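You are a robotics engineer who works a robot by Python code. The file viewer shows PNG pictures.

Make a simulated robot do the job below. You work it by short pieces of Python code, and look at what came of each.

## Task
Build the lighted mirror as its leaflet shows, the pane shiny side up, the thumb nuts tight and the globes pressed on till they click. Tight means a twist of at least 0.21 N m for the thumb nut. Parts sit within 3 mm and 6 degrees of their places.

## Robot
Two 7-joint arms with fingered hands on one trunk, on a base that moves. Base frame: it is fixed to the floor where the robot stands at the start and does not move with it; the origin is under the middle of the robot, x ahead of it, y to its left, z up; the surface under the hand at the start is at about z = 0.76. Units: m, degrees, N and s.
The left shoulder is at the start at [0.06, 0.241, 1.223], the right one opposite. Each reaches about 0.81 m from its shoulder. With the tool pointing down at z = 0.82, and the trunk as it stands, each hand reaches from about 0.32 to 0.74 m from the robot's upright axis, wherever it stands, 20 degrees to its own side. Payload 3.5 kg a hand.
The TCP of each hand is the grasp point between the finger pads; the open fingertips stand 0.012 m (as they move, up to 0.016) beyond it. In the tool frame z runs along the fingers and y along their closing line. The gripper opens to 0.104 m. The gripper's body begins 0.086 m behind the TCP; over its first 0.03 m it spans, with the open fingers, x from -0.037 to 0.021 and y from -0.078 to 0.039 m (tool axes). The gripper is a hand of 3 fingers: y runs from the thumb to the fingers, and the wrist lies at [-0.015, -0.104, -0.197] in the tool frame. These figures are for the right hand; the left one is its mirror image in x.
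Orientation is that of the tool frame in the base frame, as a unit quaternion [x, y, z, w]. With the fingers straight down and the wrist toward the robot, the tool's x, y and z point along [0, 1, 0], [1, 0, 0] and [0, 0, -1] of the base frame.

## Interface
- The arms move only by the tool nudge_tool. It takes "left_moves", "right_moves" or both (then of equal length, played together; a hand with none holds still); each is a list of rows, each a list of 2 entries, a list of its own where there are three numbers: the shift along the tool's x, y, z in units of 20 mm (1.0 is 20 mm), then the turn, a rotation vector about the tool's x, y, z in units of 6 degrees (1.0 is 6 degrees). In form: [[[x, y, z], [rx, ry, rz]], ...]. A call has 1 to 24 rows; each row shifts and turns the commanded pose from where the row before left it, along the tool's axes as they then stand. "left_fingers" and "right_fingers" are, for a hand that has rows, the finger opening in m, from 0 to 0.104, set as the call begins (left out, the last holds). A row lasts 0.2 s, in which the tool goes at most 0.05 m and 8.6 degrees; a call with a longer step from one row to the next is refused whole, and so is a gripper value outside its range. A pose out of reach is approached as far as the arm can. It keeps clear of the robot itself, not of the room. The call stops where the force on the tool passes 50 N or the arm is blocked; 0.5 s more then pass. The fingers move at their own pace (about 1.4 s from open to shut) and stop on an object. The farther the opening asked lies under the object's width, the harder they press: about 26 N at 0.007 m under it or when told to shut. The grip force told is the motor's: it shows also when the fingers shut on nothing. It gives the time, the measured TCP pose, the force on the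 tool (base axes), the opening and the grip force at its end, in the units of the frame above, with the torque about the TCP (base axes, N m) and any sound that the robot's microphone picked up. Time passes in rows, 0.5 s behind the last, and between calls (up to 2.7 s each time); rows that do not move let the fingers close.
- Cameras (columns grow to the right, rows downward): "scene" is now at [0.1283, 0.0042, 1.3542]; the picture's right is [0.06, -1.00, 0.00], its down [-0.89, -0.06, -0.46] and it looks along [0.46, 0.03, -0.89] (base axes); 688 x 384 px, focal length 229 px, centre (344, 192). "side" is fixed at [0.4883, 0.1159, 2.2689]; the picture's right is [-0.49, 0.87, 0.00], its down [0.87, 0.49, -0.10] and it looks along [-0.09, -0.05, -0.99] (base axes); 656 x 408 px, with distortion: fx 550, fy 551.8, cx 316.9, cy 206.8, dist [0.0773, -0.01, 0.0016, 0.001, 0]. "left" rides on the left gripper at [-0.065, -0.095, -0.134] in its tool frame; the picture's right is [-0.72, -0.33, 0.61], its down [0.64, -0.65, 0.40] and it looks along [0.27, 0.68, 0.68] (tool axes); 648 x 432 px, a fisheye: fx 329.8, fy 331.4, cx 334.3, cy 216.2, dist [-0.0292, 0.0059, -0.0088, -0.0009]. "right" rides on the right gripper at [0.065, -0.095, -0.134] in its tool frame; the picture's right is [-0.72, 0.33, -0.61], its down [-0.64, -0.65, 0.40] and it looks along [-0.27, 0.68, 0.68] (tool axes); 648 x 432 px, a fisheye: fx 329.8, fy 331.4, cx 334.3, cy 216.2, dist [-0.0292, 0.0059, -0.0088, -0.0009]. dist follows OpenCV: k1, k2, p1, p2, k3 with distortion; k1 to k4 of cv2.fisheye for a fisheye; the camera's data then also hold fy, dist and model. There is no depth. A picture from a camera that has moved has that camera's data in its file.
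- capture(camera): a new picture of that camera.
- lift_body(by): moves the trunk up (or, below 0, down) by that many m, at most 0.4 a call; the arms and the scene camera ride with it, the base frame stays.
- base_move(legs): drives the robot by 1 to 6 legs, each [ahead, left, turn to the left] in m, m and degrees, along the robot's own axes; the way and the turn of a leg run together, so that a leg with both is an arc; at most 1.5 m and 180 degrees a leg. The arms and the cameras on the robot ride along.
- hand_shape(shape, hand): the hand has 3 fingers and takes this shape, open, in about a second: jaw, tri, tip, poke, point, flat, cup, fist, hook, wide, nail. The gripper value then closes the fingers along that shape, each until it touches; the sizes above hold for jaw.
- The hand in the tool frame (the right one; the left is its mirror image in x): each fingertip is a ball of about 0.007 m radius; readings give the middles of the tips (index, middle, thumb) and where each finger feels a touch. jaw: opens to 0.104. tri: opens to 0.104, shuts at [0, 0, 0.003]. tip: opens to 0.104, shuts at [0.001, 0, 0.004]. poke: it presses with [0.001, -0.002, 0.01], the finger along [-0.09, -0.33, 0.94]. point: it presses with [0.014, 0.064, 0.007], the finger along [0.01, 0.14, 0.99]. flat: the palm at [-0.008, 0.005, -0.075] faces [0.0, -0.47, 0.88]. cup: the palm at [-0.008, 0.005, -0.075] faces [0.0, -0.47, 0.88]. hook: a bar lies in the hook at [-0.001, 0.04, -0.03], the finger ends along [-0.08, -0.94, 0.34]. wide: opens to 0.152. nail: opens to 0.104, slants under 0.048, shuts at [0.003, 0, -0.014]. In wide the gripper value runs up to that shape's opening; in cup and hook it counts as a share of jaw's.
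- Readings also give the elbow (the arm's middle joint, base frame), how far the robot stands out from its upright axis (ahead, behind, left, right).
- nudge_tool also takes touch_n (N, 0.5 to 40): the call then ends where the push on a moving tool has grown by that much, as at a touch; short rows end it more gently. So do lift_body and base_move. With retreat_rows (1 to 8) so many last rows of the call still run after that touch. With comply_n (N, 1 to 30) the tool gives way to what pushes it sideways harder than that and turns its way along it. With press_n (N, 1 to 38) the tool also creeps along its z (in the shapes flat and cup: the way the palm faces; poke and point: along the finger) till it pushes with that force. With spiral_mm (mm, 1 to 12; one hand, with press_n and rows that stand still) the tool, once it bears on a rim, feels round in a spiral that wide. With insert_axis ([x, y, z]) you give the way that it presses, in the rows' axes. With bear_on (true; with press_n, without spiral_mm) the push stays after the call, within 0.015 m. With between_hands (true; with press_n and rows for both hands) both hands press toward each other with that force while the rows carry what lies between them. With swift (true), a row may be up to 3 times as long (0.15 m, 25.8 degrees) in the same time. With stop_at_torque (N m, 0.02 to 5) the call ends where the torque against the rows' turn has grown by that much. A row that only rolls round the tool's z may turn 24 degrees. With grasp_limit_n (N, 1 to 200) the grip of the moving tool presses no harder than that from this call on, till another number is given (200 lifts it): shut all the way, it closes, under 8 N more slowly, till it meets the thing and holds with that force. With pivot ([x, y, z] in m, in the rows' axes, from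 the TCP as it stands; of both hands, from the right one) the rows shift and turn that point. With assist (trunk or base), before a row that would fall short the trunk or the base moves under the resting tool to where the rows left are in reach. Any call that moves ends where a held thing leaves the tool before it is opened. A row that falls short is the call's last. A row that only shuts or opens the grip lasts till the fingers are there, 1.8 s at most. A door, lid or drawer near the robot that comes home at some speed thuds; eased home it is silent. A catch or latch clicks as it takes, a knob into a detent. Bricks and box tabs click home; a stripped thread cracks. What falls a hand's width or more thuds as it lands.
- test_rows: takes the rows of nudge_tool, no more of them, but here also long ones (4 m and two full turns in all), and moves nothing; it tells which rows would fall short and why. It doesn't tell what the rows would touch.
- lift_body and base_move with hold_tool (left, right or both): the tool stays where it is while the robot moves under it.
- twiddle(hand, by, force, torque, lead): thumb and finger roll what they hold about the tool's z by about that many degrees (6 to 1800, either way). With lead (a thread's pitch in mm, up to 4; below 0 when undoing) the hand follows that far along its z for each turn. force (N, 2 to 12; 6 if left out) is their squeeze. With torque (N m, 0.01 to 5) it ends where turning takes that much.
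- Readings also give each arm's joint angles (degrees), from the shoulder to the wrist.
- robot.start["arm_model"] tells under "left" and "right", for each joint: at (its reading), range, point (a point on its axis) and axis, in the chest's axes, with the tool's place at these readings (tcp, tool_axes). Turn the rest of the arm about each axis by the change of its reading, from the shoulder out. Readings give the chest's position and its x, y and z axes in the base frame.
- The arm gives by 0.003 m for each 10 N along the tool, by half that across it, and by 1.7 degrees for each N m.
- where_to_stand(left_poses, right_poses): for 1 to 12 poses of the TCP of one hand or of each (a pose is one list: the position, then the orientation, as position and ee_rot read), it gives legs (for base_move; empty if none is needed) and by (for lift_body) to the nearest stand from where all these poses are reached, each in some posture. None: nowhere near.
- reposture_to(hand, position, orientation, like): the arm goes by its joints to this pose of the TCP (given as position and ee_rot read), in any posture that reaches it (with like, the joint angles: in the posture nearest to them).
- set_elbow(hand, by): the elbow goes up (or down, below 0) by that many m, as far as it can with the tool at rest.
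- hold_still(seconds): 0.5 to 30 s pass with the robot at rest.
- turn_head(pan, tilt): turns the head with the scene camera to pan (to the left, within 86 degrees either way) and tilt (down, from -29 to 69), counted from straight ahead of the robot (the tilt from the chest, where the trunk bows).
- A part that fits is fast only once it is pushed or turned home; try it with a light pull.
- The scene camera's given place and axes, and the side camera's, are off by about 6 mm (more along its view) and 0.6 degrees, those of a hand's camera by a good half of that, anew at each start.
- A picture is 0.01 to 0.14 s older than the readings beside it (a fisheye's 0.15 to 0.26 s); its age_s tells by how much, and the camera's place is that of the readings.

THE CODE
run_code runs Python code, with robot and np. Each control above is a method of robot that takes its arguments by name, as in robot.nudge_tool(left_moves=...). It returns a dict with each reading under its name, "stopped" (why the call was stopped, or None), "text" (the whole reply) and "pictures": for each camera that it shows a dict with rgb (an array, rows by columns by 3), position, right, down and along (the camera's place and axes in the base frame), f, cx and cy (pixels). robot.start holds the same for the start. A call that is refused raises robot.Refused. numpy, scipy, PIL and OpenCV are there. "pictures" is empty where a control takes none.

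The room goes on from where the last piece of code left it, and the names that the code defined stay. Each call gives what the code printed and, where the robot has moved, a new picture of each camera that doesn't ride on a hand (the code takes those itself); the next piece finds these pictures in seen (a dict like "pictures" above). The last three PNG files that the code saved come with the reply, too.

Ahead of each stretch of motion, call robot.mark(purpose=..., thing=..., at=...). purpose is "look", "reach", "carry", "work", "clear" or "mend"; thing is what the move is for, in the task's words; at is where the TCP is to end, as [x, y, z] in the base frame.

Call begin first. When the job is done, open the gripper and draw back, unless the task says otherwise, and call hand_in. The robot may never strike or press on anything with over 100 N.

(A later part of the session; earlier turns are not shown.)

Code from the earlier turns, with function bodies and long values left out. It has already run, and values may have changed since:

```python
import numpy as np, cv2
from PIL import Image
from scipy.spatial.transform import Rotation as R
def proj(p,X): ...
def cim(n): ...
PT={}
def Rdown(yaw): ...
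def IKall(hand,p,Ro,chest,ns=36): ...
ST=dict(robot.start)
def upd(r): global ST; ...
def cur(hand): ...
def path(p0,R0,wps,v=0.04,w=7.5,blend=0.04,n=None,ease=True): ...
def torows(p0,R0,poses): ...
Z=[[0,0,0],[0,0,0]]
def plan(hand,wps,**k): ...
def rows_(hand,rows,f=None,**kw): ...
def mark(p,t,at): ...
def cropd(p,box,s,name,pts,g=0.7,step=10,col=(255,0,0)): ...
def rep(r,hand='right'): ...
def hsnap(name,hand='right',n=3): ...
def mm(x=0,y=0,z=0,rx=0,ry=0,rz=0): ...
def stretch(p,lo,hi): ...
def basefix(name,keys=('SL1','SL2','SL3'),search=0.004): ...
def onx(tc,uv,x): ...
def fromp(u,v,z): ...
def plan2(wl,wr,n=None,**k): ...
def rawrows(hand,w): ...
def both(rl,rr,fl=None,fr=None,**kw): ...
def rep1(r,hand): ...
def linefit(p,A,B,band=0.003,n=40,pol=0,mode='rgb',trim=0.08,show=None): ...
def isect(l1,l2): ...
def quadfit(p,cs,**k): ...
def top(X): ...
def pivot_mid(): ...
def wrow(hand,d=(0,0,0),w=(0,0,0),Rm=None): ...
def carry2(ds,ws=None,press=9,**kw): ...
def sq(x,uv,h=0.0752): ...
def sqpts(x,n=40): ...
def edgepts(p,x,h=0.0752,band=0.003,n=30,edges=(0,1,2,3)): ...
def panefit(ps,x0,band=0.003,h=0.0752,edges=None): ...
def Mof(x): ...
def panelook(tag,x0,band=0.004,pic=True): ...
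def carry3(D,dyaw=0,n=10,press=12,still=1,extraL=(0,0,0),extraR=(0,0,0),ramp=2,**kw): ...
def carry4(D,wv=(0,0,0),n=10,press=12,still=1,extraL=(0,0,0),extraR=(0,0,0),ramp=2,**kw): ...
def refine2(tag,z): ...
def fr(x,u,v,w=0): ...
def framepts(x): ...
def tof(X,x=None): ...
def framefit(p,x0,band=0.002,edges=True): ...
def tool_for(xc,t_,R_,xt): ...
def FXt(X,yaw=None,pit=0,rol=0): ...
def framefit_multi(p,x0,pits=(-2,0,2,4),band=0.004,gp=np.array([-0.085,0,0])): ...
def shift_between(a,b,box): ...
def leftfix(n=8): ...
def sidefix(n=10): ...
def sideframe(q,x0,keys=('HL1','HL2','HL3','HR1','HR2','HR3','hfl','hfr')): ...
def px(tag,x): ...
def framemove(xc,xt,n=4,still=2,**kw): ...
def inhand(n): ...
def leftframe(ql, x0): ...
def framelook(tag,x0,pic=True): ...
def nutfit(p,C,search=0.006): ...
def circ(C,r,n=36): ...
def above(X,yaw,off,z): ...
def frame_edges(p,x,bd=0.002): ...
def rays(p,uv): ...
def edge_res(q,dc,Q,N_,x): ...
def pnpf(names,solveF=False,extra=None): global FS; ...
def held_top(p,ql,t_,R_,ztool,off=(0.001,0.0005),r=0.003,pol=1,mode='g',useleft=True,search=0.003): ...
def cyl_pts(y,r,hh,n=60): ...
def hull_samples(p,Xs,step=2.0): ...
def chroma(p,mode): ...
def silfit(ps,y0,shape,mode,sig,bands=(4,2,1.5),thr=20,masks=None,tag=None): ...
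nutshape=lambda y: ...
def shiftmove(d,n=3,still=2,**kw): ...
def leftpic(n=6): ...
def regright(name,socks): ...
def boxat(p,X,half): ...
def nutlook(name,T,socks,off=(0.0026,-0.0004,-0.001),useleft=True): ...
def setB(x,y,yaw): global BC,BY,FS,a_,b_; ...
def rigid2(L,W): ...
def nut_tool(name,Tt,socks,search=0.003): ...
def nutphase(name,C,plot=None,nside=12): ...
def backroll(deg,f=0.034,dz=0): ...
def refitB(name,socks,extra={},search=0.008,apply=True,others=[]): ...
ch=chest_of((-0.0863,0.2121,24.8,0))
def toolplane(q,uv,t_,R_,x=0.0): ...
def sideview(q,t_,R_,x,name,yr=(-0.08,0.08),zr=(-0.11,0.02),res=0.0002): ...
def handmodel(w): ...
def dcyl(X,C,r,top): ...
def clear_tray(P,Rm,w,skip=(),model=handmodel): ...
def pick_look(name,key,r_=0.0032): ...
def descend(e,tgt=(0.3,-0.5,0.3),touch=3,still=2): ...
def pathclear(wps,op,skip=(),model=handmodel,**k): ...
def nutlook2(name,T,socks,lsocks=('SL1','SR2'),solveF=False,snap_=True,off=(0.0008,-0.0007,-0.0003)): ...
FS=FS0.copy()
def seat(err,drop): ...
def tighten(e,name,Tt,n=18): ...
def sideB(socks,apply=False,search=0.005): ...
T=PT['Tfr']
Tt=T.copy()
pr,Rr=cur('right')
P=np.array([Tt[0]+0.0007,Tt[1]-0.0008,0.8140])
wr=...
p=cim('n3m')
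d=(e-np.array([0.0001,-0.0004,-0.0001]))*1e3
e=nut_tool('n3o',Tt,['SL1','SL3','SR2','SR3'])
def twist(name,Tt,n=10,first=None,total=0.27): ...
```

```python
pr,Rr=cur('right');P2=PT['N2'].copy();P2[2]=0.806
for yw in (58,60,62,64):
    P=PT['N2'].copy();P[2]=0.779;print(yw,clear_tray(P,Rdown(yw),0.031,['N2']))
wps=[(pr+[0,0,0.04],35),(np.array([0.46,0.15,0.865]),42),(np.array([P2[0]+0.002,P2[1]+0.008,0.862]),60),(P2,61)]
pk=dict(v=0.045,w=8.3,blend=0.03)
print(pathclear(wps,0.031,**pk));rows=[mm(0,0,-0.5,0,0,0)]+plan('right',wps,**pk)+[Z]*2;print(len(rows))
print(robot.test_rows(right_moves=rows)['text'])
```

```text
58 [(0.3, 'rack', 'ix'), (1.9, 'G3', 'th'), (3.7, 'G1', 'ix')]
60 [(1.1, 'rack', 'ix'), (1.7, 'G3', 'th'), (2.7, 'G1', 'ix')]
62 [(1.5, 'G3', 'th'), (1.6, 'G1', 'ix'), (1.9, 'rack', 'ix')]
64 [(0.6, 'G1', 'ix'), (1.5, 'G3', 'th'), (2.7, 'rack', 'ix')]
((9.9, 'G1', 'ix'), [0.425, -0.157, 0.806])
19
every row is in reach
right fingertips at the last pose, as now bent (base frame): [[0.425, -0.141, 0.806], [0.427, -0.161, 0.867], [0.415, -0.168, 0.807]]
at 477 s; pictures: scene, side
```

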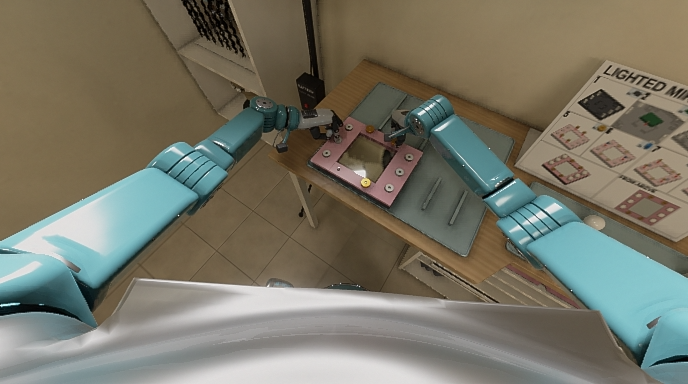

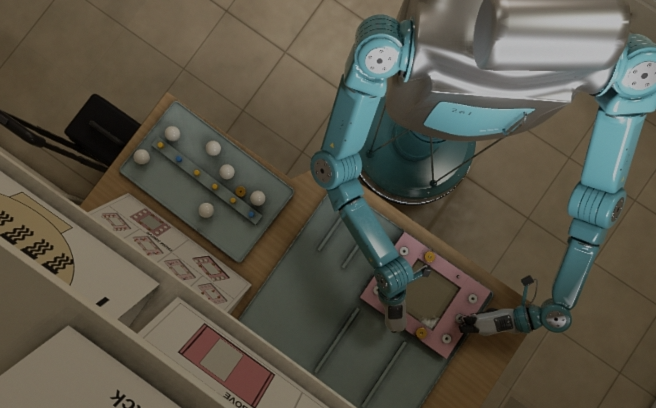

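```python
import re,ast
def aimed(wps,pre=[],post=2,hand='right',nfix=2,verbose=True,**pk):
    wps=[(np.array(p,float),r_) for p,r_ in wps];tgt=wps[-1][0].copy();Rg=Rdown(wps[-1][1]) if np.isscalar(wps[-1][1]) else wps[-1][1]
    tips=np.array(ST[hand+'_fingertips'])
    for it in range(2):
        rows=pre+plan(hand,wps,**pk)
        t=robot.test_rows(**{hand+'_moves':rows})['text']
        W=np.array(ast.literal_eval(re.search(hand+r' fingertips at the last pose.*?: (\[\[.*?\]\])',t).group(1)))
        err=(W-tips@Rg.T).mean(0)-tgt
        if it==0:
            if verbose: print(t.split('\n')[0],'| aim error',np.round(err*1e3,1))
            assert t.startswith('every row'),t
            wps=wps[:-nfix]+[(p-err,r_) for p,r_ in wps[-nfix:]]
    rows=rows+[Z]*post
    assert len(rows)<=24,len(rows)
    return rows
rows=aimed(wps,pre=[mm(0,0,-0.5,0,0,0)],**pk)
mark('reach','thumb nut 4',P2.tolist())
r=rows_('right',rows,f=0.031)
e=pick_look('n4a','N2')
p=cim('n4a'); cropd(p,(100,100,500,432),3,'a.png',proj(p,np.r_[circ(PT['N2'],0.013),[PT['G1'],PT['G3'],PT['Y1']]]))
```

```text
every row is in reach | aim error [-5.   1.9  3.2]
t 481.7 stop: None | right [ 0.425  -0.1585  0.8053] yaw 60.2 zax [-0.003 -0.005 -1.   ] F [0.9, -0.3, 0.5] M [-0.02, 0.0, 0.0] w 0.0347 gf 0.0
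   tips [[0.0001, 0.0233, 0.0041], [-0.0088, -0.0044, -0.0471], [-0.001, -0.0241, 0.0029]] q [52.2, 92.9, -96.7, 82.8, 165.1, -31.5, -104.8] chest [-0.0487, 0.2277, 1.2269]
   > left_mean force: [1.24, -4.44, 13.93]
   > left_still pressing with: 14
   > left_touch: [[-0.0035, -0.0053, 0.0079], -, -]
   > right_mean force: [0.64, -0.3, -0.11]
N2 [ 0.4269 -0.1577  0.7778] r 2.85 tool [-1.8  0.6 27.4]
at 482 s; pictures: scene, side, a.png
```

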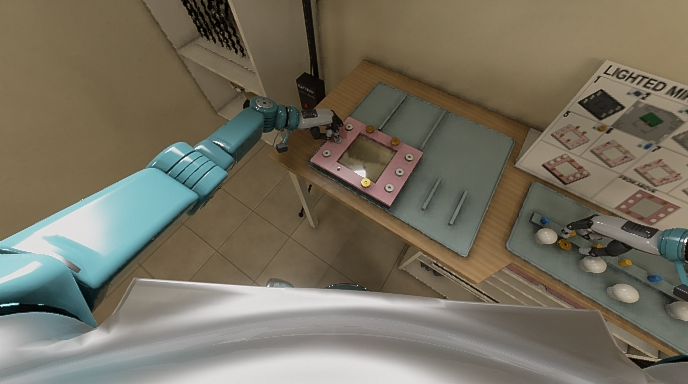

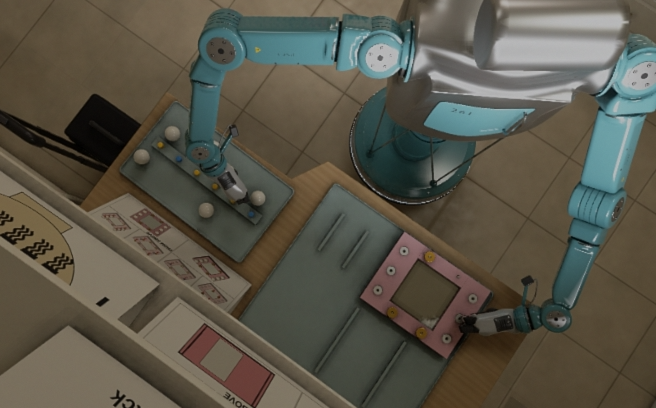

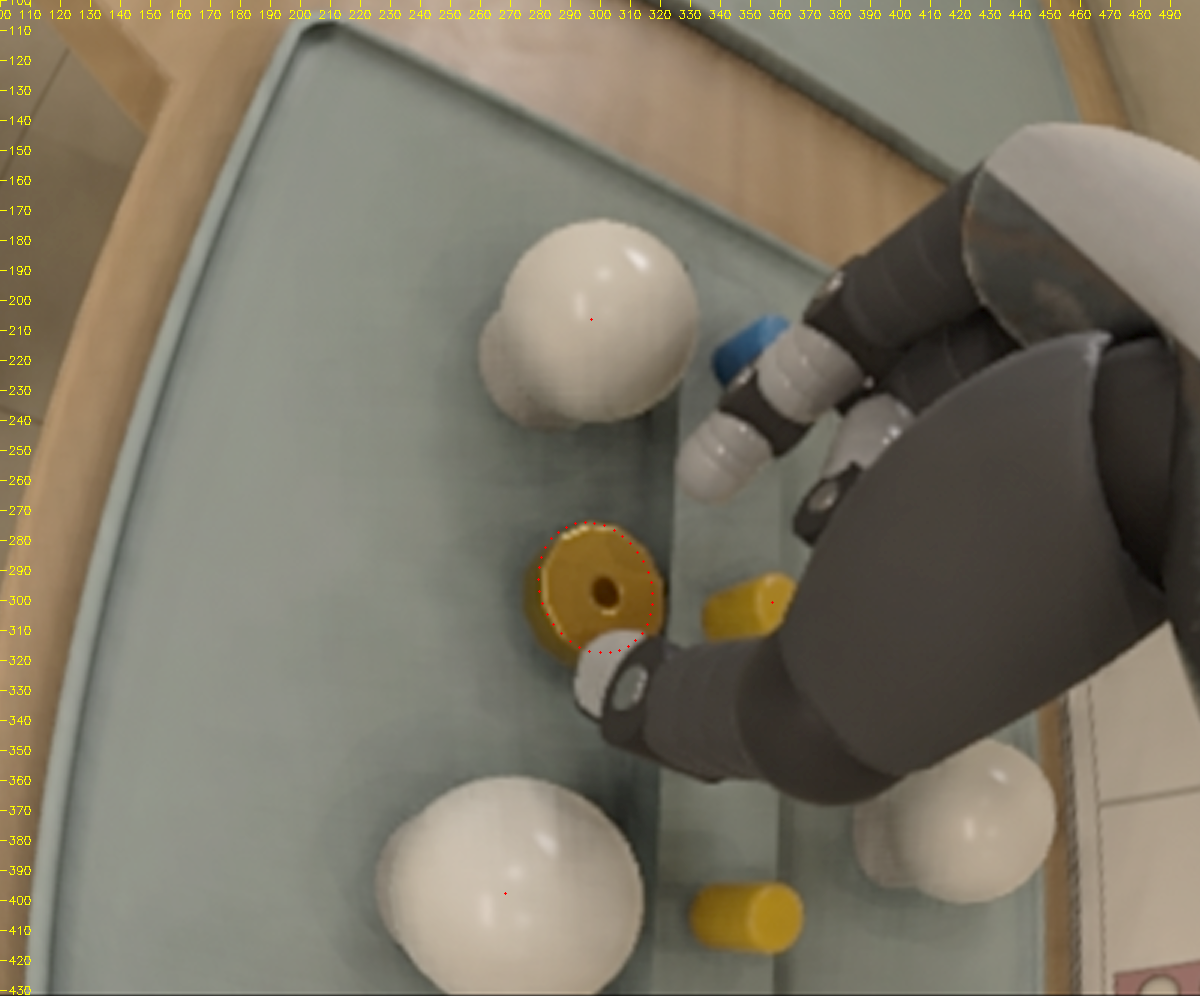

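```python
d=e*1e3-np.array([0.2,-0.4,0.6]);wl=[.55,.45,0,0,0];wz=[.1,.22,.28,.25,.15]
mark('reach','thumb nut 4',[0.4262,-0.1575,0.7785])
r=rows_('right',[mm(d[0]*a,d[1]*a,d[2]*b,0,0,-1.5*a) for a,b in zip(wl,wz)]+[Z]*2,touch_n=2.5)
e=pick_look('n4b','N2')
p=cim('n4b');cropd(p,(130,120,500,432),3,'a.png',proj(p,np.r_[circ(PT['N2'],0.013),[PT['G1'],PT['G3'],PT['Y1']]]));
```

```text
t 482.7 stop: None | right [ 0.4277 -0.1575  0.7964] yaw 61.8 zax [-0.009 -0.012 -1.   ] F [-0.2, -0.5, -0.5] M [0.0, -0.01, 0.03] w 0.0347 gf 0.1
   tips [[0.0001, 0.0233, 0.0041], [-0.0088, -0.0044, -0.0471], [-0.001, -0.0241, 0.0029]] q [60.4, 90.9, -105.4, 80.1, 165.1, -32.8, -106.0] chest [-0.0487, 0.2278, 1.2269]
   > left_still pressing with: 14
   > left_touch: [[-0.0043, -0.0047, 0.0083], -, -]
   > right hand out of reach, approached as far as the arm can: row 3 (row 3: joint 5 at its end (1 is at the shoulder); short by 0.006 m and 0.0 degrees)
N2 [ 0.4265 -0.1582  0.7778] r 2.83 tool [ 0.2 -0.3 18.9]
at 483 s; pictures: scene, side, a.png
```

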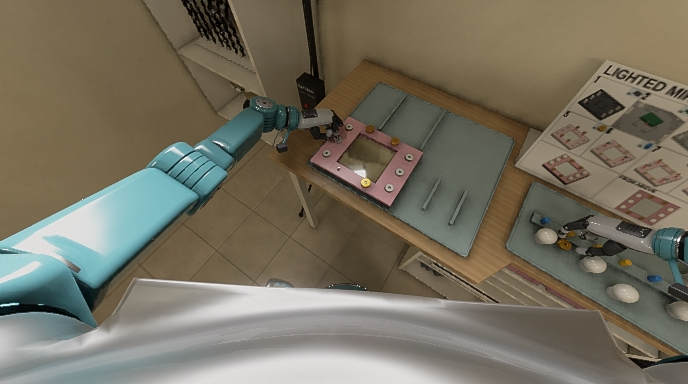

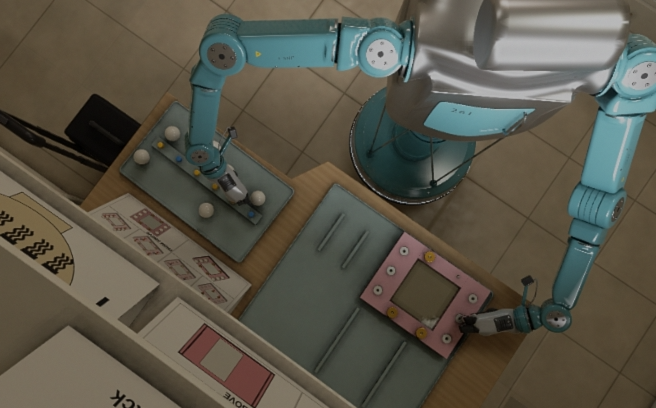

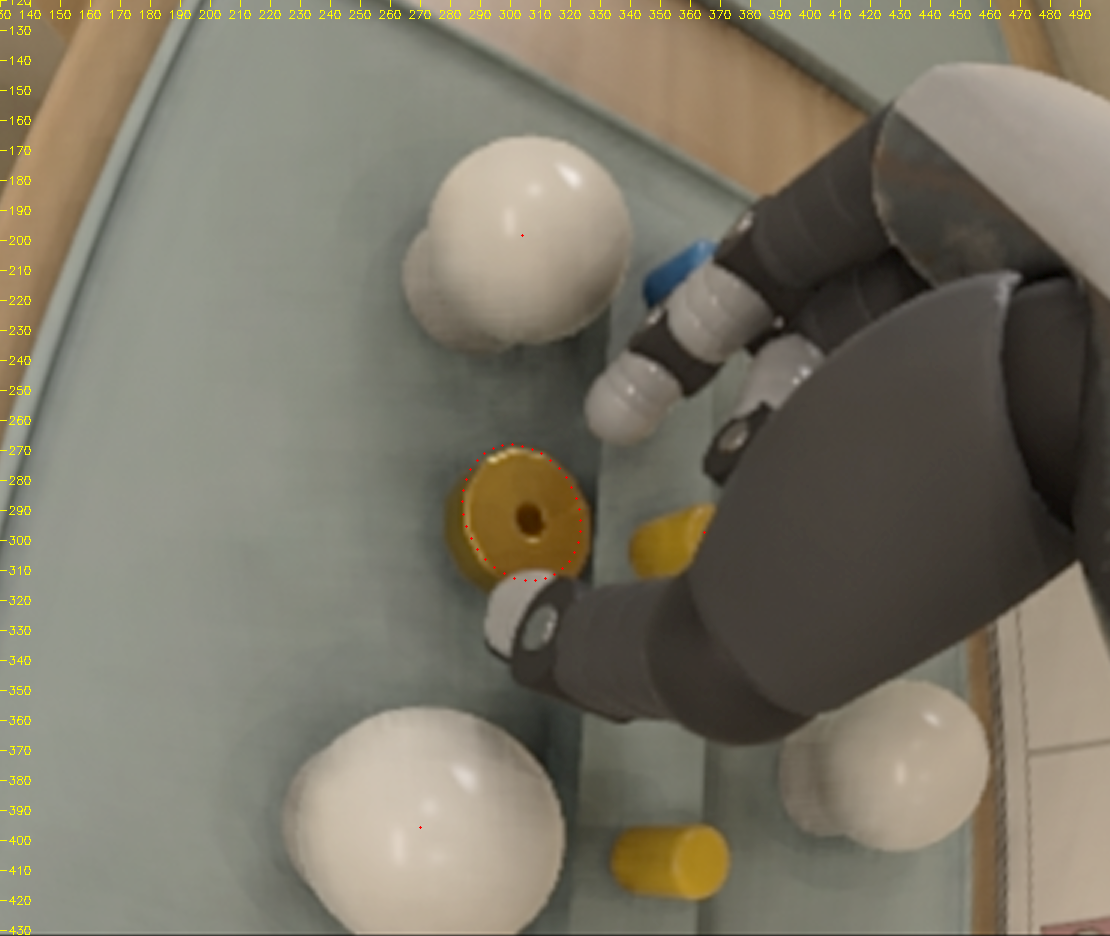

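```python
print(ST['right_elbow'])
P=np.array([0.4277,-0.1575,0.778])
for PP in (cur('right')[0],P):
  for x in IKall('right',PP,Rdown(61.8),ch,72):
    if x[1][5]<0 and abs(x[1][2])<140 and x[0]>-10: print(int(x[0]),np.round(x[1]),np.round(x[2],3))
  print()
print(robot.test_rows(right_moves=[mm(0,0,6,0,0,0)]*3)['text'])
```

```text
[0.2066, -0.2516, 1.2038]
7 [  96.   38.  139.   80.  -83.  -76. -160.] [ 0.359 -0.067  1.197]
0 [ -65.  121.  -23.   80. -115.  -50. -156.] [ 0.314 -0.159  1.244]
3 [ -63.  118.  -21.   80. -120.  -47. -154.] [ 0.305 -0.17   1.245]
5 [ -60.  115.  -20.   80. -126.  -44. -151.] [ 0.296 -0.181  1.245]
8 [ -58.  113.  -18.   80. -132.  -42. -148.] [ 0.286 -0.191  1.244]
10 [ -55.  110.  -16.   80. -138.  -39. -144.] [ 0.276 -0.201  1.243]
13 [ -53.  107.  -15.   80. -145.  -37. -140.] [ 0.266 -0.211  1.239]
11 [ -50.  104.  -14.   80. -153.  -35. -135.] [ 0.256 -0.22   1.235]
3 [ -46.  101.  -14.   80. -161.  -34. -130.] [ 0.245 -0.228  1.23 ]
8 [ -58.   85.   18.   80.  156.  -35. -101.] [ 0.193 -0.256  1.191]
15 [-50.  82.  14.  80. 148. -36. -96.] [ 0.184 -0.258  1.181]
20 [-45.  79.  13.  80. 141. -38. -91.] [ 0.174 -0.26   1.17 ]
24 [-42.  76.  14.  80. 134. -41. -87.] [ 0.166 -0.261  1.159]
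27 [-39.  73.  15.  80. 128. -43. -84.] [ 0.158 -0.261  1.147]
29 [-36.  70.  17.  80. 122. -46. -81.] [ 0.15  -0.259  1.135]
32 [-34.  67.  18.  80. 117. -49. -79.] [ 0.143 -0.257  1.123]
34 [-31.  64.  20.  80. 112. -52. -77.] [ 0.137 -0.254  1.11 ]
37 [-29.  62.  22.  80. 108. -55. -76.] [ 0.132 -0.25   1.098]
39 [-26.  59.  23.  80. 103. -58. -75.] [ 0.127 -0.244  1.085]
41 [-24.  56.  25.  80.  99. -61. -74.] [ 0.124 -0.238  1.073]
44 [-22.  53.  27.  80.  95. -65. -74.] [ 0.121 -0.231  1.06 ]
46 [-19.  50.  29.  80.  91. -68. -73.] [ 0.119 -0.224  1.049]
43 [-17.  48.  32.  80.  88. -71. -73.] [ 0.118 -0.215  1.037]
40 [-15.  45.  34.  80.  84. -75. -74.] [ 0.118 -0.206  1.026]
37 [-12.  43.  36.  80.  80. -78. -74.] [ 0.119 -0.196  1.016]
33 [-10.  40.  38.  80.  77. -81. -75.] [ 0.121 -0.186  1.006]
30 [ -7.  38.  41.  80.  73. -84. -76.] [ 0.124 -0.175  0.997]
27 [ -5.  35.  43.  80.  69. -88. -77.] [ 0.128 -0.164  0.989]
24 [ -2.  33.  46.  80.  66. -91. -78.] [ 0.132 -0.153  0.981]
21 [  1.  31.  48.  80.  62. -94. -79.] [ 0.137 -0.141  0.975]
18 [  3.  29.  51.  80.  58. -96. -81.] [ 0.143 -0.13   0.969]
15 [  6.  27.  53.  80.  54. -99. -83.] [ 0.15  -0.118  0.965]
13 [   9.   25.   56.   80.   50. -102.  -85.] [ 0.158 -0.106  0.962]
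10 [  12.   24.   59.   80.   46. -104.  -87.] [ 0.166 -0.095  0.959]
8 [  15.   22.   62.   80.   41. -107.  -90.] [ 0.175 -0.084  0.958]
6 [  18.   21.   64.   80.   37. -109.  -93.] [ 0.184 -0.073  0.958]
4 [  21.   20.   67.   80.   32. -111.  -96.] [ 0.193 -0.062  0.959]
2 [  24.   18.   70.   80.   27. -112.  -99.] [ 0.203 -0.052  0.961]
1 [  27.   17.   73.   80.   22. -114. -102.] [ 0.214 -0.043  0.964]
0 [  30.   17.   76.   80.   17. -115. -105.] [ 0.224 -0.034  0.968]
0 [  52.   16.   98.   80.  -20. -114. -131.] [0.296 0.005 1.022]
2 [  55.   16.  101.   80.  -25. -113. -134.] [0.305 0.007 1.033]
3 [  58.   17.  104.   80.  -30. -111. -137.] [0.314 0.007 1.044]
5 [  62.   18.  107.   80.  -35. -109. -140.] [0.322 0.007 1.056]
7 [  65.   18.  110.   80.  -39. -107. -143.] [0.33  0.006 1.068]
9 [  68.   20.  113.   80.  -44. -105. -146.] [0.337 0.004 1.081]
12 [  71.   21.  116.   80.  -48. -103. -148.] [0.343 0.    1.093]
14 [  74.   22.  119.   80.  -52. -100. -150.] [ 0.348 -0.004  1.106]
17 [  77.   24.  121.   80.  -56.  -98. -152.] [ 0.352 -0.009  1.118]
18 [  79.   26.  124.   80.  -60.  -95. -154.] [ 0.356 -0.015  1.13 ]
16 [  82.   27.  127.   80.  -64.  -92. -155.] [ 0.359 -0.022  1.143]
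15 [  85.   29.  129.   80.  -68.  -89. -157.] [ 0.361 -0.03   1.155]
14 [  88.   31.  132.   80.  -72.  -86. -158.] [ 0.361 -0.038  1.166]
12 [  90.   33.  135.   80.  -75.  -82. -159.] [ 0.361 -0.047  1.177]
9 [  93.   36.  137.   80.  -79.  -79. -160.] [ 0.361 -0.057  1.187]

0 [ -66.  110.   -8.   77. -136.  -40. -146.] [ 0.281 -0.198  1.225]
1 [ -65.  107.   -5.   77. -143.  -38. -142.] [ 0.271 -0.207  1.223]
2 [ -64.  104.   -2.   77. -150.  -36. -138.] [ 0.261 -0.216  1.219]
2 [ -64.  101.    2.   77. -158.  -35. -133.] [ 0.251 -0.223  1.215]
4 [ -25.   85.  -16.   77.  159.  -35. -104.] [ 0.2   -0.251  1.179]
12 [-31.  82.  -7.  77. 151. -36. -99.] [ 0.19  -0.254  1.17 ]
20 [-32.  79.  -2.  77. 144. -38. -95.] [ 0.181 -0.255  1.16 ]
27 [-32.  76.   2.  77. 137. -40. -91.] [ 0.172 -0.256  1.149]
33 [-31.  73.   6.  77. 130. -42. -87.] [ 0.164 -0.256  1.138]
35 [-30.  70.   8.  77. 125. -45. -85.] [ 0.157 -0.255  1.127]
37 [-29.  67.  11.  77. 119. -47. -82.] [ 0.15  -0.253  1.116]
38 [-27.  64.  14.  77. 114. -50. -80.] [ 0.143 -0.25   1.104]
40 [-26.  61.  16.  77. 109. -53. -79.] [ 0.138 -0.246  1.092]
42 [-24.  59.  19.  77. 105. -56. -78.] [ 0.133 -0.241  1.08 ]
44 [-22.  56.  21.  77. 100. -59. -77.] [ 0.129 -0.235  1.069]
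46 [-20.  53.  24.  77.  96. -62. -76.] [ 0.126 -0.228  1.057]
48 [-18.  50.  26.  77.  92. -66. -76.] [ 0.123 -0.221  1.046]
46 [-16.  48.  28.  77.  89. -69. -76.] [ 0.122 -0.213  1.035]
42 [-14.  45.  31.  77.  85. -72. -76.] [ 0.121 -0.204  1.024]
39 [-11.  43.  33.  77.  81. -75. -77.] [ 0.122 -0.195  1.014]
36 [ -9.  40.  36.  77.  77. -78. -77.] [ 0.123 -0.185  1.005]
33 [ -7.  38.  38.  77.  74. -82. -78.] [ 0.125 -0.174  0.996]
30 [ -5.  35.  41.  77.  70. -85. -79.] [ 0.128 -0.164  0.988]
27 [ -2.  33.  44.  77.  66. -88. -80.] [ 0.132 -0.153  0.981]
24 [  0.  31.  46.  77.  62. -90. -82.] [ 0.137 -0.141  0.975]
21 [  3.  29.  49.  77.  59. -93. -83.] [ 0.142 -0.13   0.969]
19 [  6.  27.  52.  77.  55. -96. -85.] [ 0.148 -0.119  0.965]
16 [  8.  26.  55.  77.  50. -98. -87.] [ 0.155 -0.108  0.961]
14 [  11.   24.   58.   77.   46. -101.  -89.] [ 0.163 -0.097  0.959]
11 [  14.   22.   61.   77.   42. -103.  -91.] [ 0.171 -0.086  0.957]
9 [  17.   21.   64.   77.   38. -105.  -94.] [ 0.18  -0.075  0.957]
7 [  19.   20.   67.   77.   33. -107.  -97.] [ 0.189 -0.065  0.957]
6 [  22.   19.   70.   77.   28. -109. -100.] [ 0.198 -0.055  0.959]
4 [  25.   18.   73.   77.   23. -110. -103.] [ 0.208 -0.046  0.961]
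3 [  28.   17.   76.   77.   18. -111. -106.] [ 0.218 -0.037  0.965]
2 [  31.   16.   79.   77.   13. -112. -109.] [ 0.228 -0.03   0.969]
2 [  34.   16.   82.   77.    8. -113. -113.] [ 0.239 -0.022  0.975]
2 [  38.   15.   85.   77.    3. -113. -116.] [ 0.249 -0.016  0.981]
1 [  41.   15.   89.   77.   -2. -113. -120.] [ 0.259 -0.011  0.988]
2 [  44.   15.   92.   77.   -7. -113. -123.] [ 0.269 -0.006  0.996]
2 [  47.   15.   95.   77.  -13. -112. -127.] [ 0.279 -0.002  1.005]
3 [  50.   16.   98.   77.  -18. -111. -130.] [0.289 0.001 1.014]
4 [  53.   16.  101.   77.  -23. -110. -133.] [0.298 0.002 1.024]
6 [  56.   17.  104.   77.  -27. -109. -136.] [0.307 0.003 1.035]
7 [  59.   18.  108.   77.  -32. -107. -139.] [0.315 0.003 1.046]
9 [  62.   19.  111.   77.  -37. -105. -142.] [0.323 0.002 1.057]
11 [  65.   20.  114.   77.  -41. -103. -144.] [ 0.33  -0.     1.069]
13 [  68.   21.  117.   77.  -46. -101. -147.] [ 0.336 -0.003  1.08 ]
16 [  71.   22.  120.   77.  -50.  -99. -149.] [ 0.342 -0.007  1.092]
18 [  73.   24.  123.   77.  -54.  -96. -151.] [ 0.346 -0.012  1.104]
19 [  76.   26.  126.   77.  -58.  -94. -153.] [ 0.35  -0.018  1.116]
17 [  79.   27.  128.   77.  -62.  -91. -154.] [ 0.354 -0.025  1.127]
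15 [  81.   29.  131.   77.  -66.  -88. -156.] [ 0.356 -0.032  1.138]
13 [  84.   31.  134.   77.  -69.  -85. -157.] [ 0.357 -0.04   1.149]
10 [  86.   33.  137.   77.  -73.  -82. -158.] [ 0.358 -0.049  1.16 ]
7 [  89.   36.  139.   77.  -77.  -79. -159.] [ 0.357 -0.058  1.17 ]

right hand would fall short: row 1, 2, 3 (row 1: joint 5 at its end (1 is at the shoulder); short by 0.006 m and 0.0 degrees; another posture of the arm reaches the last pose; with assist the robot looks for a place from which the rows are in reach)
right fingertips at the last pose, as now bent (base frame): [[0.438, -0.138, 0.775], [0.433, -0.165, 0.826], [0.415, -0.179, 0.777]]
at 483 s; pictures: scene, side
```

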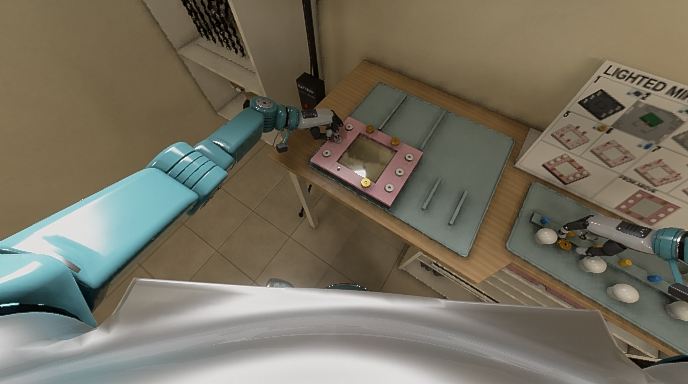

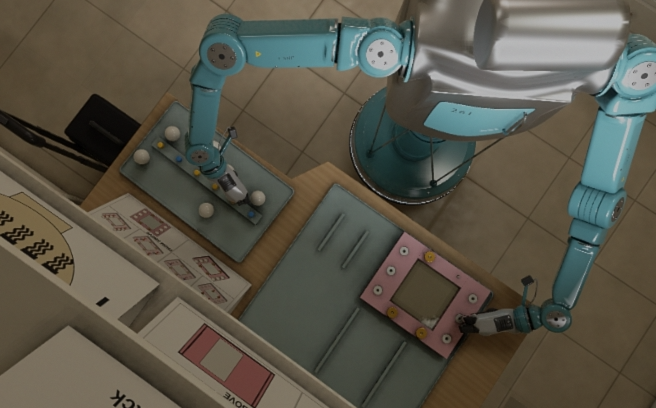

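```python
mark('reach','thumb nut 4',[0.4277,-0.1575,0.7785])
r=upd(robot.set_elbow(hand='right',by=-0.07));rep(r);print(r['right_elbow'])
e=pick_look('n4c','N2')
p=cim('n4c');cropd(p,(130,120,500,432),3,'a.png',proj(p,np.r_[circ(PT['N2'],0.013),[PT['G1'],PT['G3'],PT['Y1']]]));
print(robot.test_rows(right_moves=[mm(0,0,6,0,0,0)]*3)['text'])
```

```text
t 483.2 stop: None | right [ 0.4279 -0.1579  0.7964] yaw 61.8 zax [-0.009 -0.012 -1.   ] F [0.6, -0.7, 0.1] M [-0.02, -0.01, 0.02] w 0.0347 gf 0.0
   tips [[0.0001, 0.0233, 0.0041], [-0.0088, -0.0044, -0.0471], [-0.001, -0.0241, 0.0029]] q [60.6, 90.9, -105.5, 80.0, 165.0, -32.8, -106.0] chest [-0.0487, 0.2278, 1.2269]
   > left_still pressing with: 14
   > left_touch: [[-0.004, -0.0048, 0.0079], -, -]
   > right hand out of reach, approached as far as the arm can: row 1
[0.2066, -0.2516, 1.2038]
N2 [ 0.4272 -0.1578  0.7778] r 2.83 tool [ 0.1  0.6 19. ]
right hand would fall short: row 1, 2, 3 (row 1: joint 5 at its end (1 is at the shoulder); short by 0.006 m and 0.0 degrees; another posture of the arm reaches the last pose; with assist the robot looks for a place from which the rows are in reach)
right fingertips at the last pose, as now bent (base frame): [[0.438, -0.138, 0.775], [0.433, -0.165, 0.826], [0.415, -0.179, 0.777]]
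at 483 s; pictures: scene, side, a.png
```

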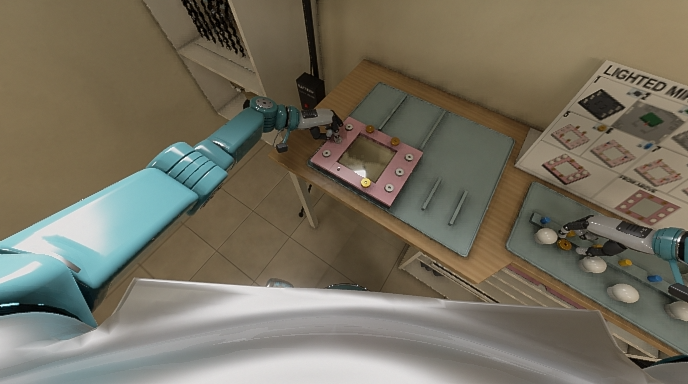

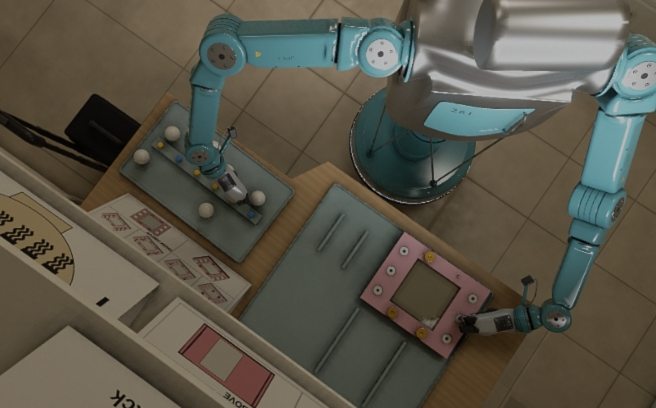

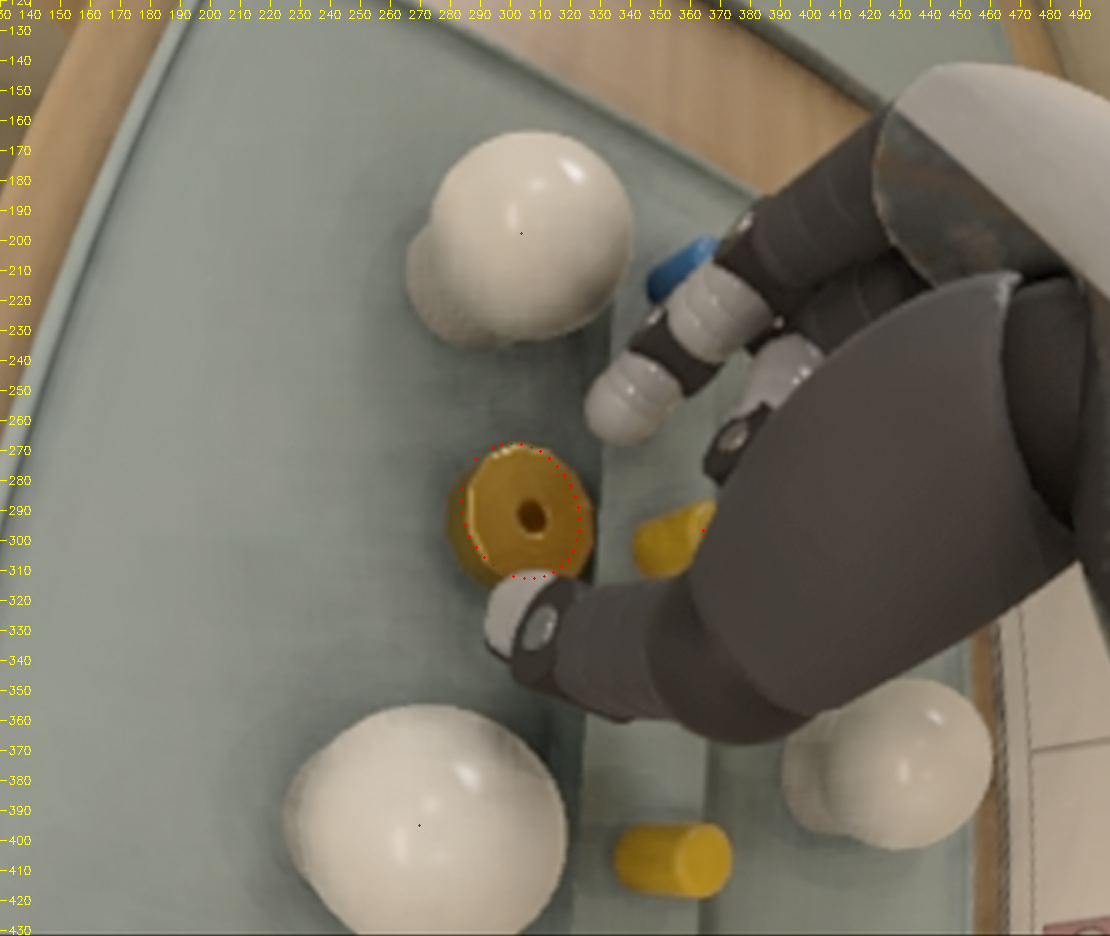

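```python
for rx,ry in [(0,2),(0,-2),(2,0),(-2,0),(0,4),(0,-4),(4,0),(-4,0),(3,3),(-3,3),(3,-3),(-3,-3)]:
    rows=[mm(0,0,1,rx/2,ry/2,0),mm(0,0,3,rx/2,ry/2,0),mm(0,0,5,0,0,0),mm(0,0,5,0,0,0),mm(0,0,4.5,0,0,0)]
    print(rx,ry,robot.test_rows(right_moves=rows)['text'].split('\n')[0][:150])
```

```text
0 2 right hand would fall short: row 3, 4, 5 (row 3: joint 3, 5 at its end (1 is at the shoulder); short by 0.004 m and 0.0 degrees; another posture of th
0 -2 right hand would fall short: row 4, 5 (row 4: joint 3, 5 at its end (1 is at the shoulder); short by 0.007 m and 0.0 degrees; another posture of the a
2 0 every row is in reach
-2 0 right hand would fall short: row 3, 4, 5 (row 3: joint 5 at its end (1 is at the shoulder); short by 0.005 m and 0.0 degrees; another posture of the a
0 4 every row is in reach
0 -4 right hand would fall short: row 4, 5 (row 4: joint 3, 5 at its end (1 is at the shoulder); short by 0.006 m and 0.0 degrees; another posture of the a
4 0 every row is in reach
-4 0 right hand would fall short: row 3, 4, 5 (row 3: joint 5 at its end (1 is at the shoulder); short by 0.005 m and 0.0 degrees; another posture of the a
3 3 every row is in reach
-3 3 right hand would fall short: row 3, 4, 5 (row 3: joint 5 at its end (1 is at the shoulder); short by 0.005 m and 0.0 degrees; another posture of the a
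3 -3 every row is in reach
-3 -3 right hand would fall short: row 3, 4, 5 (row 3: joint 5 at its end (1 is at the shoulder); short by 0.005 m and 0.0 degrees; another posture of the a
at 483 s; pictures: scene, side
```

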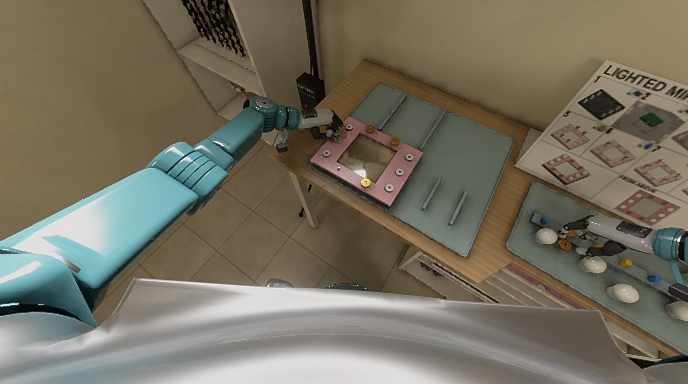

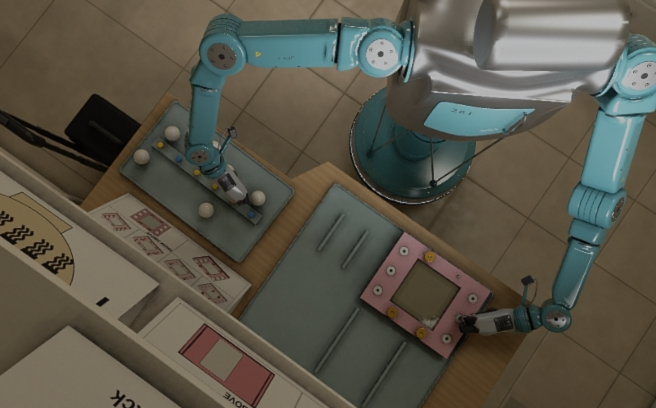

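```python
pr,Rr=cur('right');Pn=pr+Rr@(e-np.array([0.0002,-0.0002,0.0006]))
def leanrows(rx,ry,tail=[]):
    R1=Rr@R.from_rotvec([rx,ry,0],degrees=True).as_matrix();Rh=Rr@R.from_rotvec([rx/2,ry/2,0],degrees=True).as_matrix()
    ps=[(pr+(Pn-pr)*s,Rm) for s,Rm in zip([.05,.22,.5,.8,1.],[Rh,R1,R1,R1,R1])]
    if tail: ps+=path(Pn,R1,tail,v=0.045,w=8.3,blend=0.03)
    return torows(pr,Rr,ps),R1
Ph=above(PT['Tnl'],55,(0.001,-0.0005),0.832)
tail=[(Pn+[0,0,0.065],57),(np.array([0.40,0.0,0.865]),45),(Ph+[0,-0.04,0.028],53),(Ph,55)]
for rx,ry in [(0,3),(0.5,3),(1,2),(1,3),(1.5,1.5),(0,4)]:
    rows,R1=leanrows(rx,ry,tail);P=PT['N2'].copy();P[2]=0.779
    print(rx,ry,len(rows),robot.test_rows(right_moves=rows[:24])['text'].split('\n')[0][:150],clear_tray(P,R1,0.032,['N2']))
```

```text
0 3 23 right hand would fall short: row 3, 4, 5 (row 3: joint 5 at its end (1 is at the shoulder); short by 0.005 m and 0.0 degrees; another posture of the a [(1.5, 'G3', 'th'), (1.7, 'rack', 'ix'), (2.3, 'G1', 'ix')]
0.5 3 23 right hand would fall short: row 7 (row 7: joint 5 at its end (1 is at the shoulder); short by 0.034 m and 3.0 degrees; another posture of the arm rea [(1.6, 'rack', 'ix'), (1.7, 'G3', 'th'), (2.2, 'G1', 'ix')]
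1 2 23 every row is in reach [(1.5, 'rack', 'ix'), (1.8, 'G1', 'ix'), (1.9, 'G3', 'th')]
1 3 23 right hand would fall short: row 15, 16, 17, 18, 19, 20, 21, 22 (row 15: joint 2, 5 at its end (1 is at the shoulder); short by 0.021 m and 0.0 degree [(1.5, 'rack', 'ix'), (1.9, 'G3', 'th'), (2.1, 'G1', 'ix')]
1.5 1.5 23 right hand would fall short: row 15, 16, 17, 18, 19, 20, 21, 22 (row 15: joint 2, 5 at its end (1 is at the shoulder); short by 0.021 m and 0.0 degree [(1.4, 'rack', 'ix'), (1.6, 'G1', 'ix'), (2.1, 'G3', 'th')]
0 4 23 right hand would fall short: row 7 (row 7: joint 5 at its end (1 is at the shoulder); short by 0.034 m and 3.0 degrees; another posture of the arm rea [(1.4, 'G3', 'th'), (1.7, 'rack', 'ix'), (2.6, 'G1', 'ix')]
at 483 s; pictures: scene, side
```

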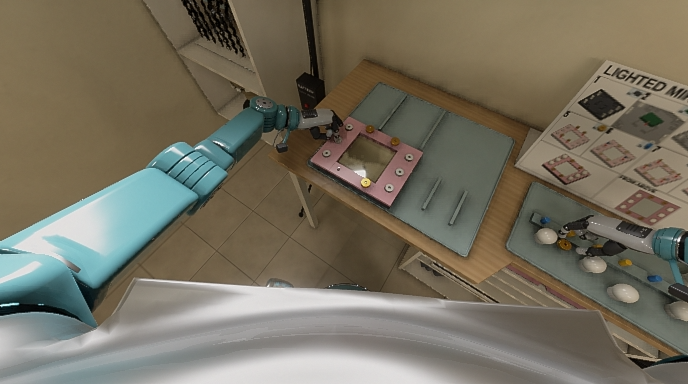

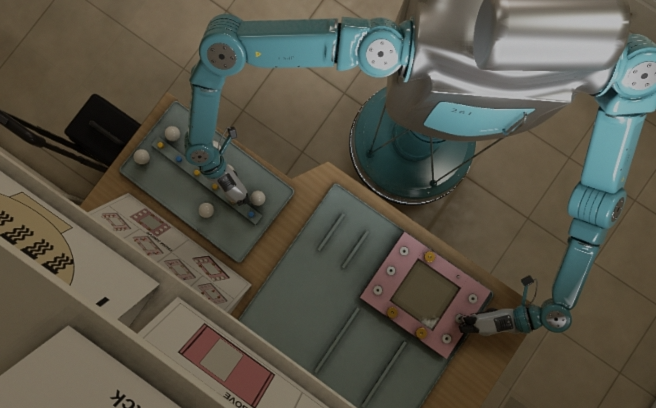

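```python
mark('mend','thumb nut 4',[0.4277,-0.1575,0.7785])
r=rows_('right',[mm(0,0,-1.5,2.5,1.0,0)])
r=upd(robot.set_elbow(hand='right',by=-0.08));rep(r);print(r['right_elbow'])
```

```text
t 483.7 stop: None | right [ 0.4268 -0.1577  0.7977] yaw 61.5 zax [-0.039 -0.04  -0.998] F [-0.3, -0.3, -0.5] M [0.02, -0.01, 0.03] w 0.0347 gf 0.1
   tips [[0.0001, 0.0233, 0.0041], [-0.0088, -0.0044, -0.0471], [-0.001, -0.0241, 0.0029]] q [61.1, 90.6, -104.2, 80.4, 157.4, -33.1, -98.2] chest [-0.0487, 0.2279, 1.2269]
   > left_still pressing with: 14
   > left_touch: [[-0.0042, -0.0053, 0.0081], -, -]
t 484.2 stop: None | right [ 0.4267 -0.1577  0.7977] yaw 61.5 zax [-0.039 -0.04  -0.998] F [-0.2, 0.0, 0.1] M [0.0, -0.03, 0.02] w 0.0347 gf 0.0
   tips [[0.0001, 0.0233, 0.0041], [-0.0088, -0.0044, -0.0471], [-0.001, -0.0241, 0.0029]] q [61.1, 90.6, -104.2, 80.4, 157.4, -33.1, -98.2] chest [-0.0487, 0.2278, 1.2269]
   > left_still pressing with: 14
   > left_touch: [[-0.0031, -0.0052, 0.0083], -, -]
   > right hand out of reach, approached as far as the arm can: row 1
[0.2117, -0.2493, 1.2017]
at 484 s; pictures: scene, side
```

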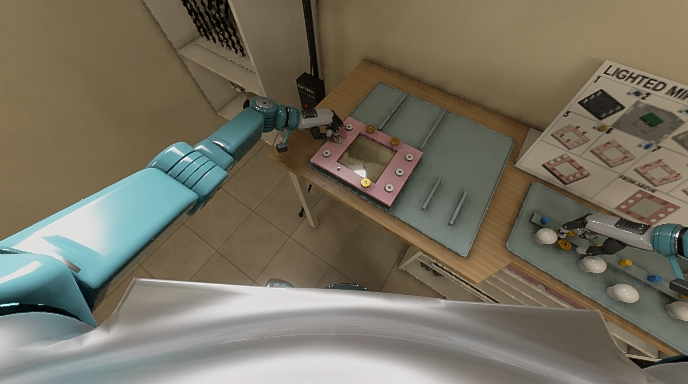

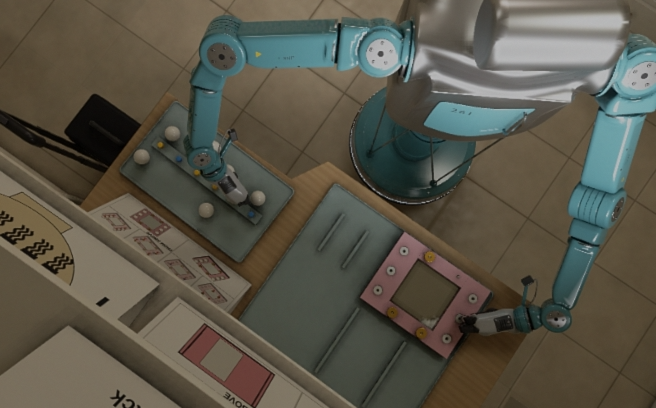

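```python
e=pick_look('n4d','N2')
pr,Rr=cur('right');Pn=pr+Rr@(e-np.array([0.0002,-0.0003,0.0006]));print(Pn)
for rx,ry in [(0,0),(-0.5,0),(-1,0)]:
  for tail in ([(Pn+[0,0,0.065],Rr),(np.array([0.42,0.0,0.865]),45),(Ph+[0,-0.04,0.028],53),(Ph,55)],[(Pn+[0,0,0.065],Rr),(np.array([0.45,0.0,0.865]),30),(Ph+[0,-0.04,0.028],50),(Ph,55)]):
    rows,R1=leanrows(rx,ry,tail);P=PT['N2'].copy();P[2]=0.779
    print(rx,ry,len(rows),robot.test_rows(right_moves=rows[:24])['text'].split('\n')[0][:150],clear_tray(P,R1,0.032,['N2']))
```

```text
N2 [ 0.4276 -0.1581  0.7778] r 2.83 tool [-0.1  0.2 19.9]
[ 0.42650305 -0.15816526  0.77838233]
0 0 23 every row is in reach [(1.3, 'rack', 'ix'), (1.4, 'G1', 'ix'), (2.5, 'G3', 'th')]
0 0 23 every row is in reach [(1.3, 'rack', 'ix'), (1.4, 'G1', 'ix'), (2.5, 'G3', 'th')]
-0.5 0 23 every row is in reach [(1.3, 'rack', 'ix'), (1.5, 'G1', 'ix'), (2.2, 'G3', 'th')]
-0.5 0 23 every row is in reach [(1.3, 'rack', 'ix'), (1.5, 'G1', 'ix'), (2.2, 'G3', 'th')]
-1 0 23 every row is in reach [(1.4, 'rack', 'ix'), (1.6, 'G1', 'ix'), (2.0, 'G3', 'th')]
-1 0 23 every row is in reach [(1.4, 'rack', 'ix'), (1.6, 'G1', 'ix'), (2.0, 'G3', 'th')]
at 484 s; pictures: scene, side, a.png
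```

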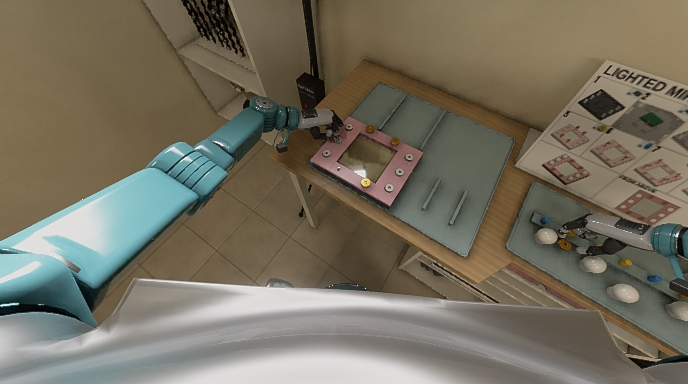

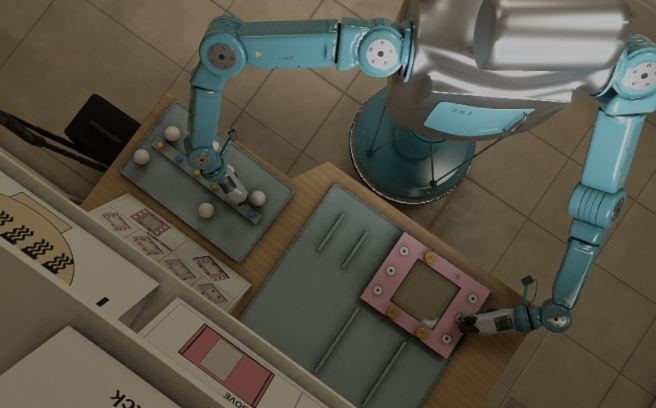

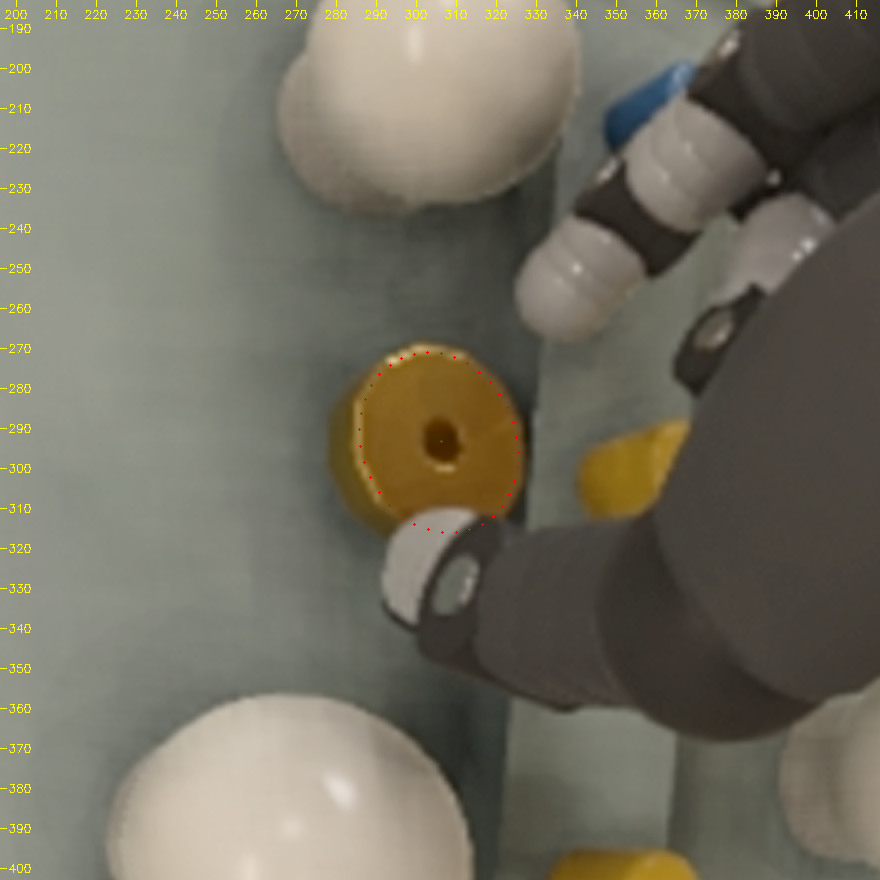

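```python
rows,R1=leanrows(-0.5,0)
mark('reach','thumb nut 4',Pn.tolist())
r=rows_('right',rows+[Z]*2,touch_n=2.5)
e=pick_look('n4e','N2')
p=cim('n4e');cropd(p,(130,120,500,432),3,'a.png',proj(p,np.r_[circ(PT['N2'],0.013),[PT['G1'],PT['G3'],PT['Y1']]]));
```

```text
t 486.1 stop: stopped in row 7 (right hand): the force on the tool changed by as much as was asked; the commanded pose now lies on the row's line, as far along as the tool got | right [ 0.4272 -0.1565  0.7795] yaw 61.8 zax [-0.04  -0.037 -0.998] F [-0.8, 0.5, 1.8] M [0.05, 0.03, 0.02] w 0.0311 gf 0.1
   tips [[0.0005, 0.0224, 0.0043], [-0.0088, -0.0044, -0.0471], [-0.001, -0.0241, 0.0029]] q [59.0, 87.8, -105.2, 77.2, 163.2, -32.6, -103.6] chest [-0.0489, 0.2279, 1.2269]
   > left_mean force: [0.7, -4.27, 14.01]
   > left_still pressing with: 14
   > left_touch: [[-0.0041, -0.0051, 0.0074], -, -]
   > right_mean force: [0.87, 0.55, 1.67]
   > right_touch: [[0.0027, 0.0245, 0.013], -, -]
   > stopped in row 7 (right hand): the force on the tool changed by as much as was asked; the commanded pose now lies on the row's line, as far along as the tool got
N2 [ 0.4282 -0.1581  0.7778] r 2.84 tool [-0.3  0.4  2.6]
at 486 s; pictures: scene, side, a.png
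```

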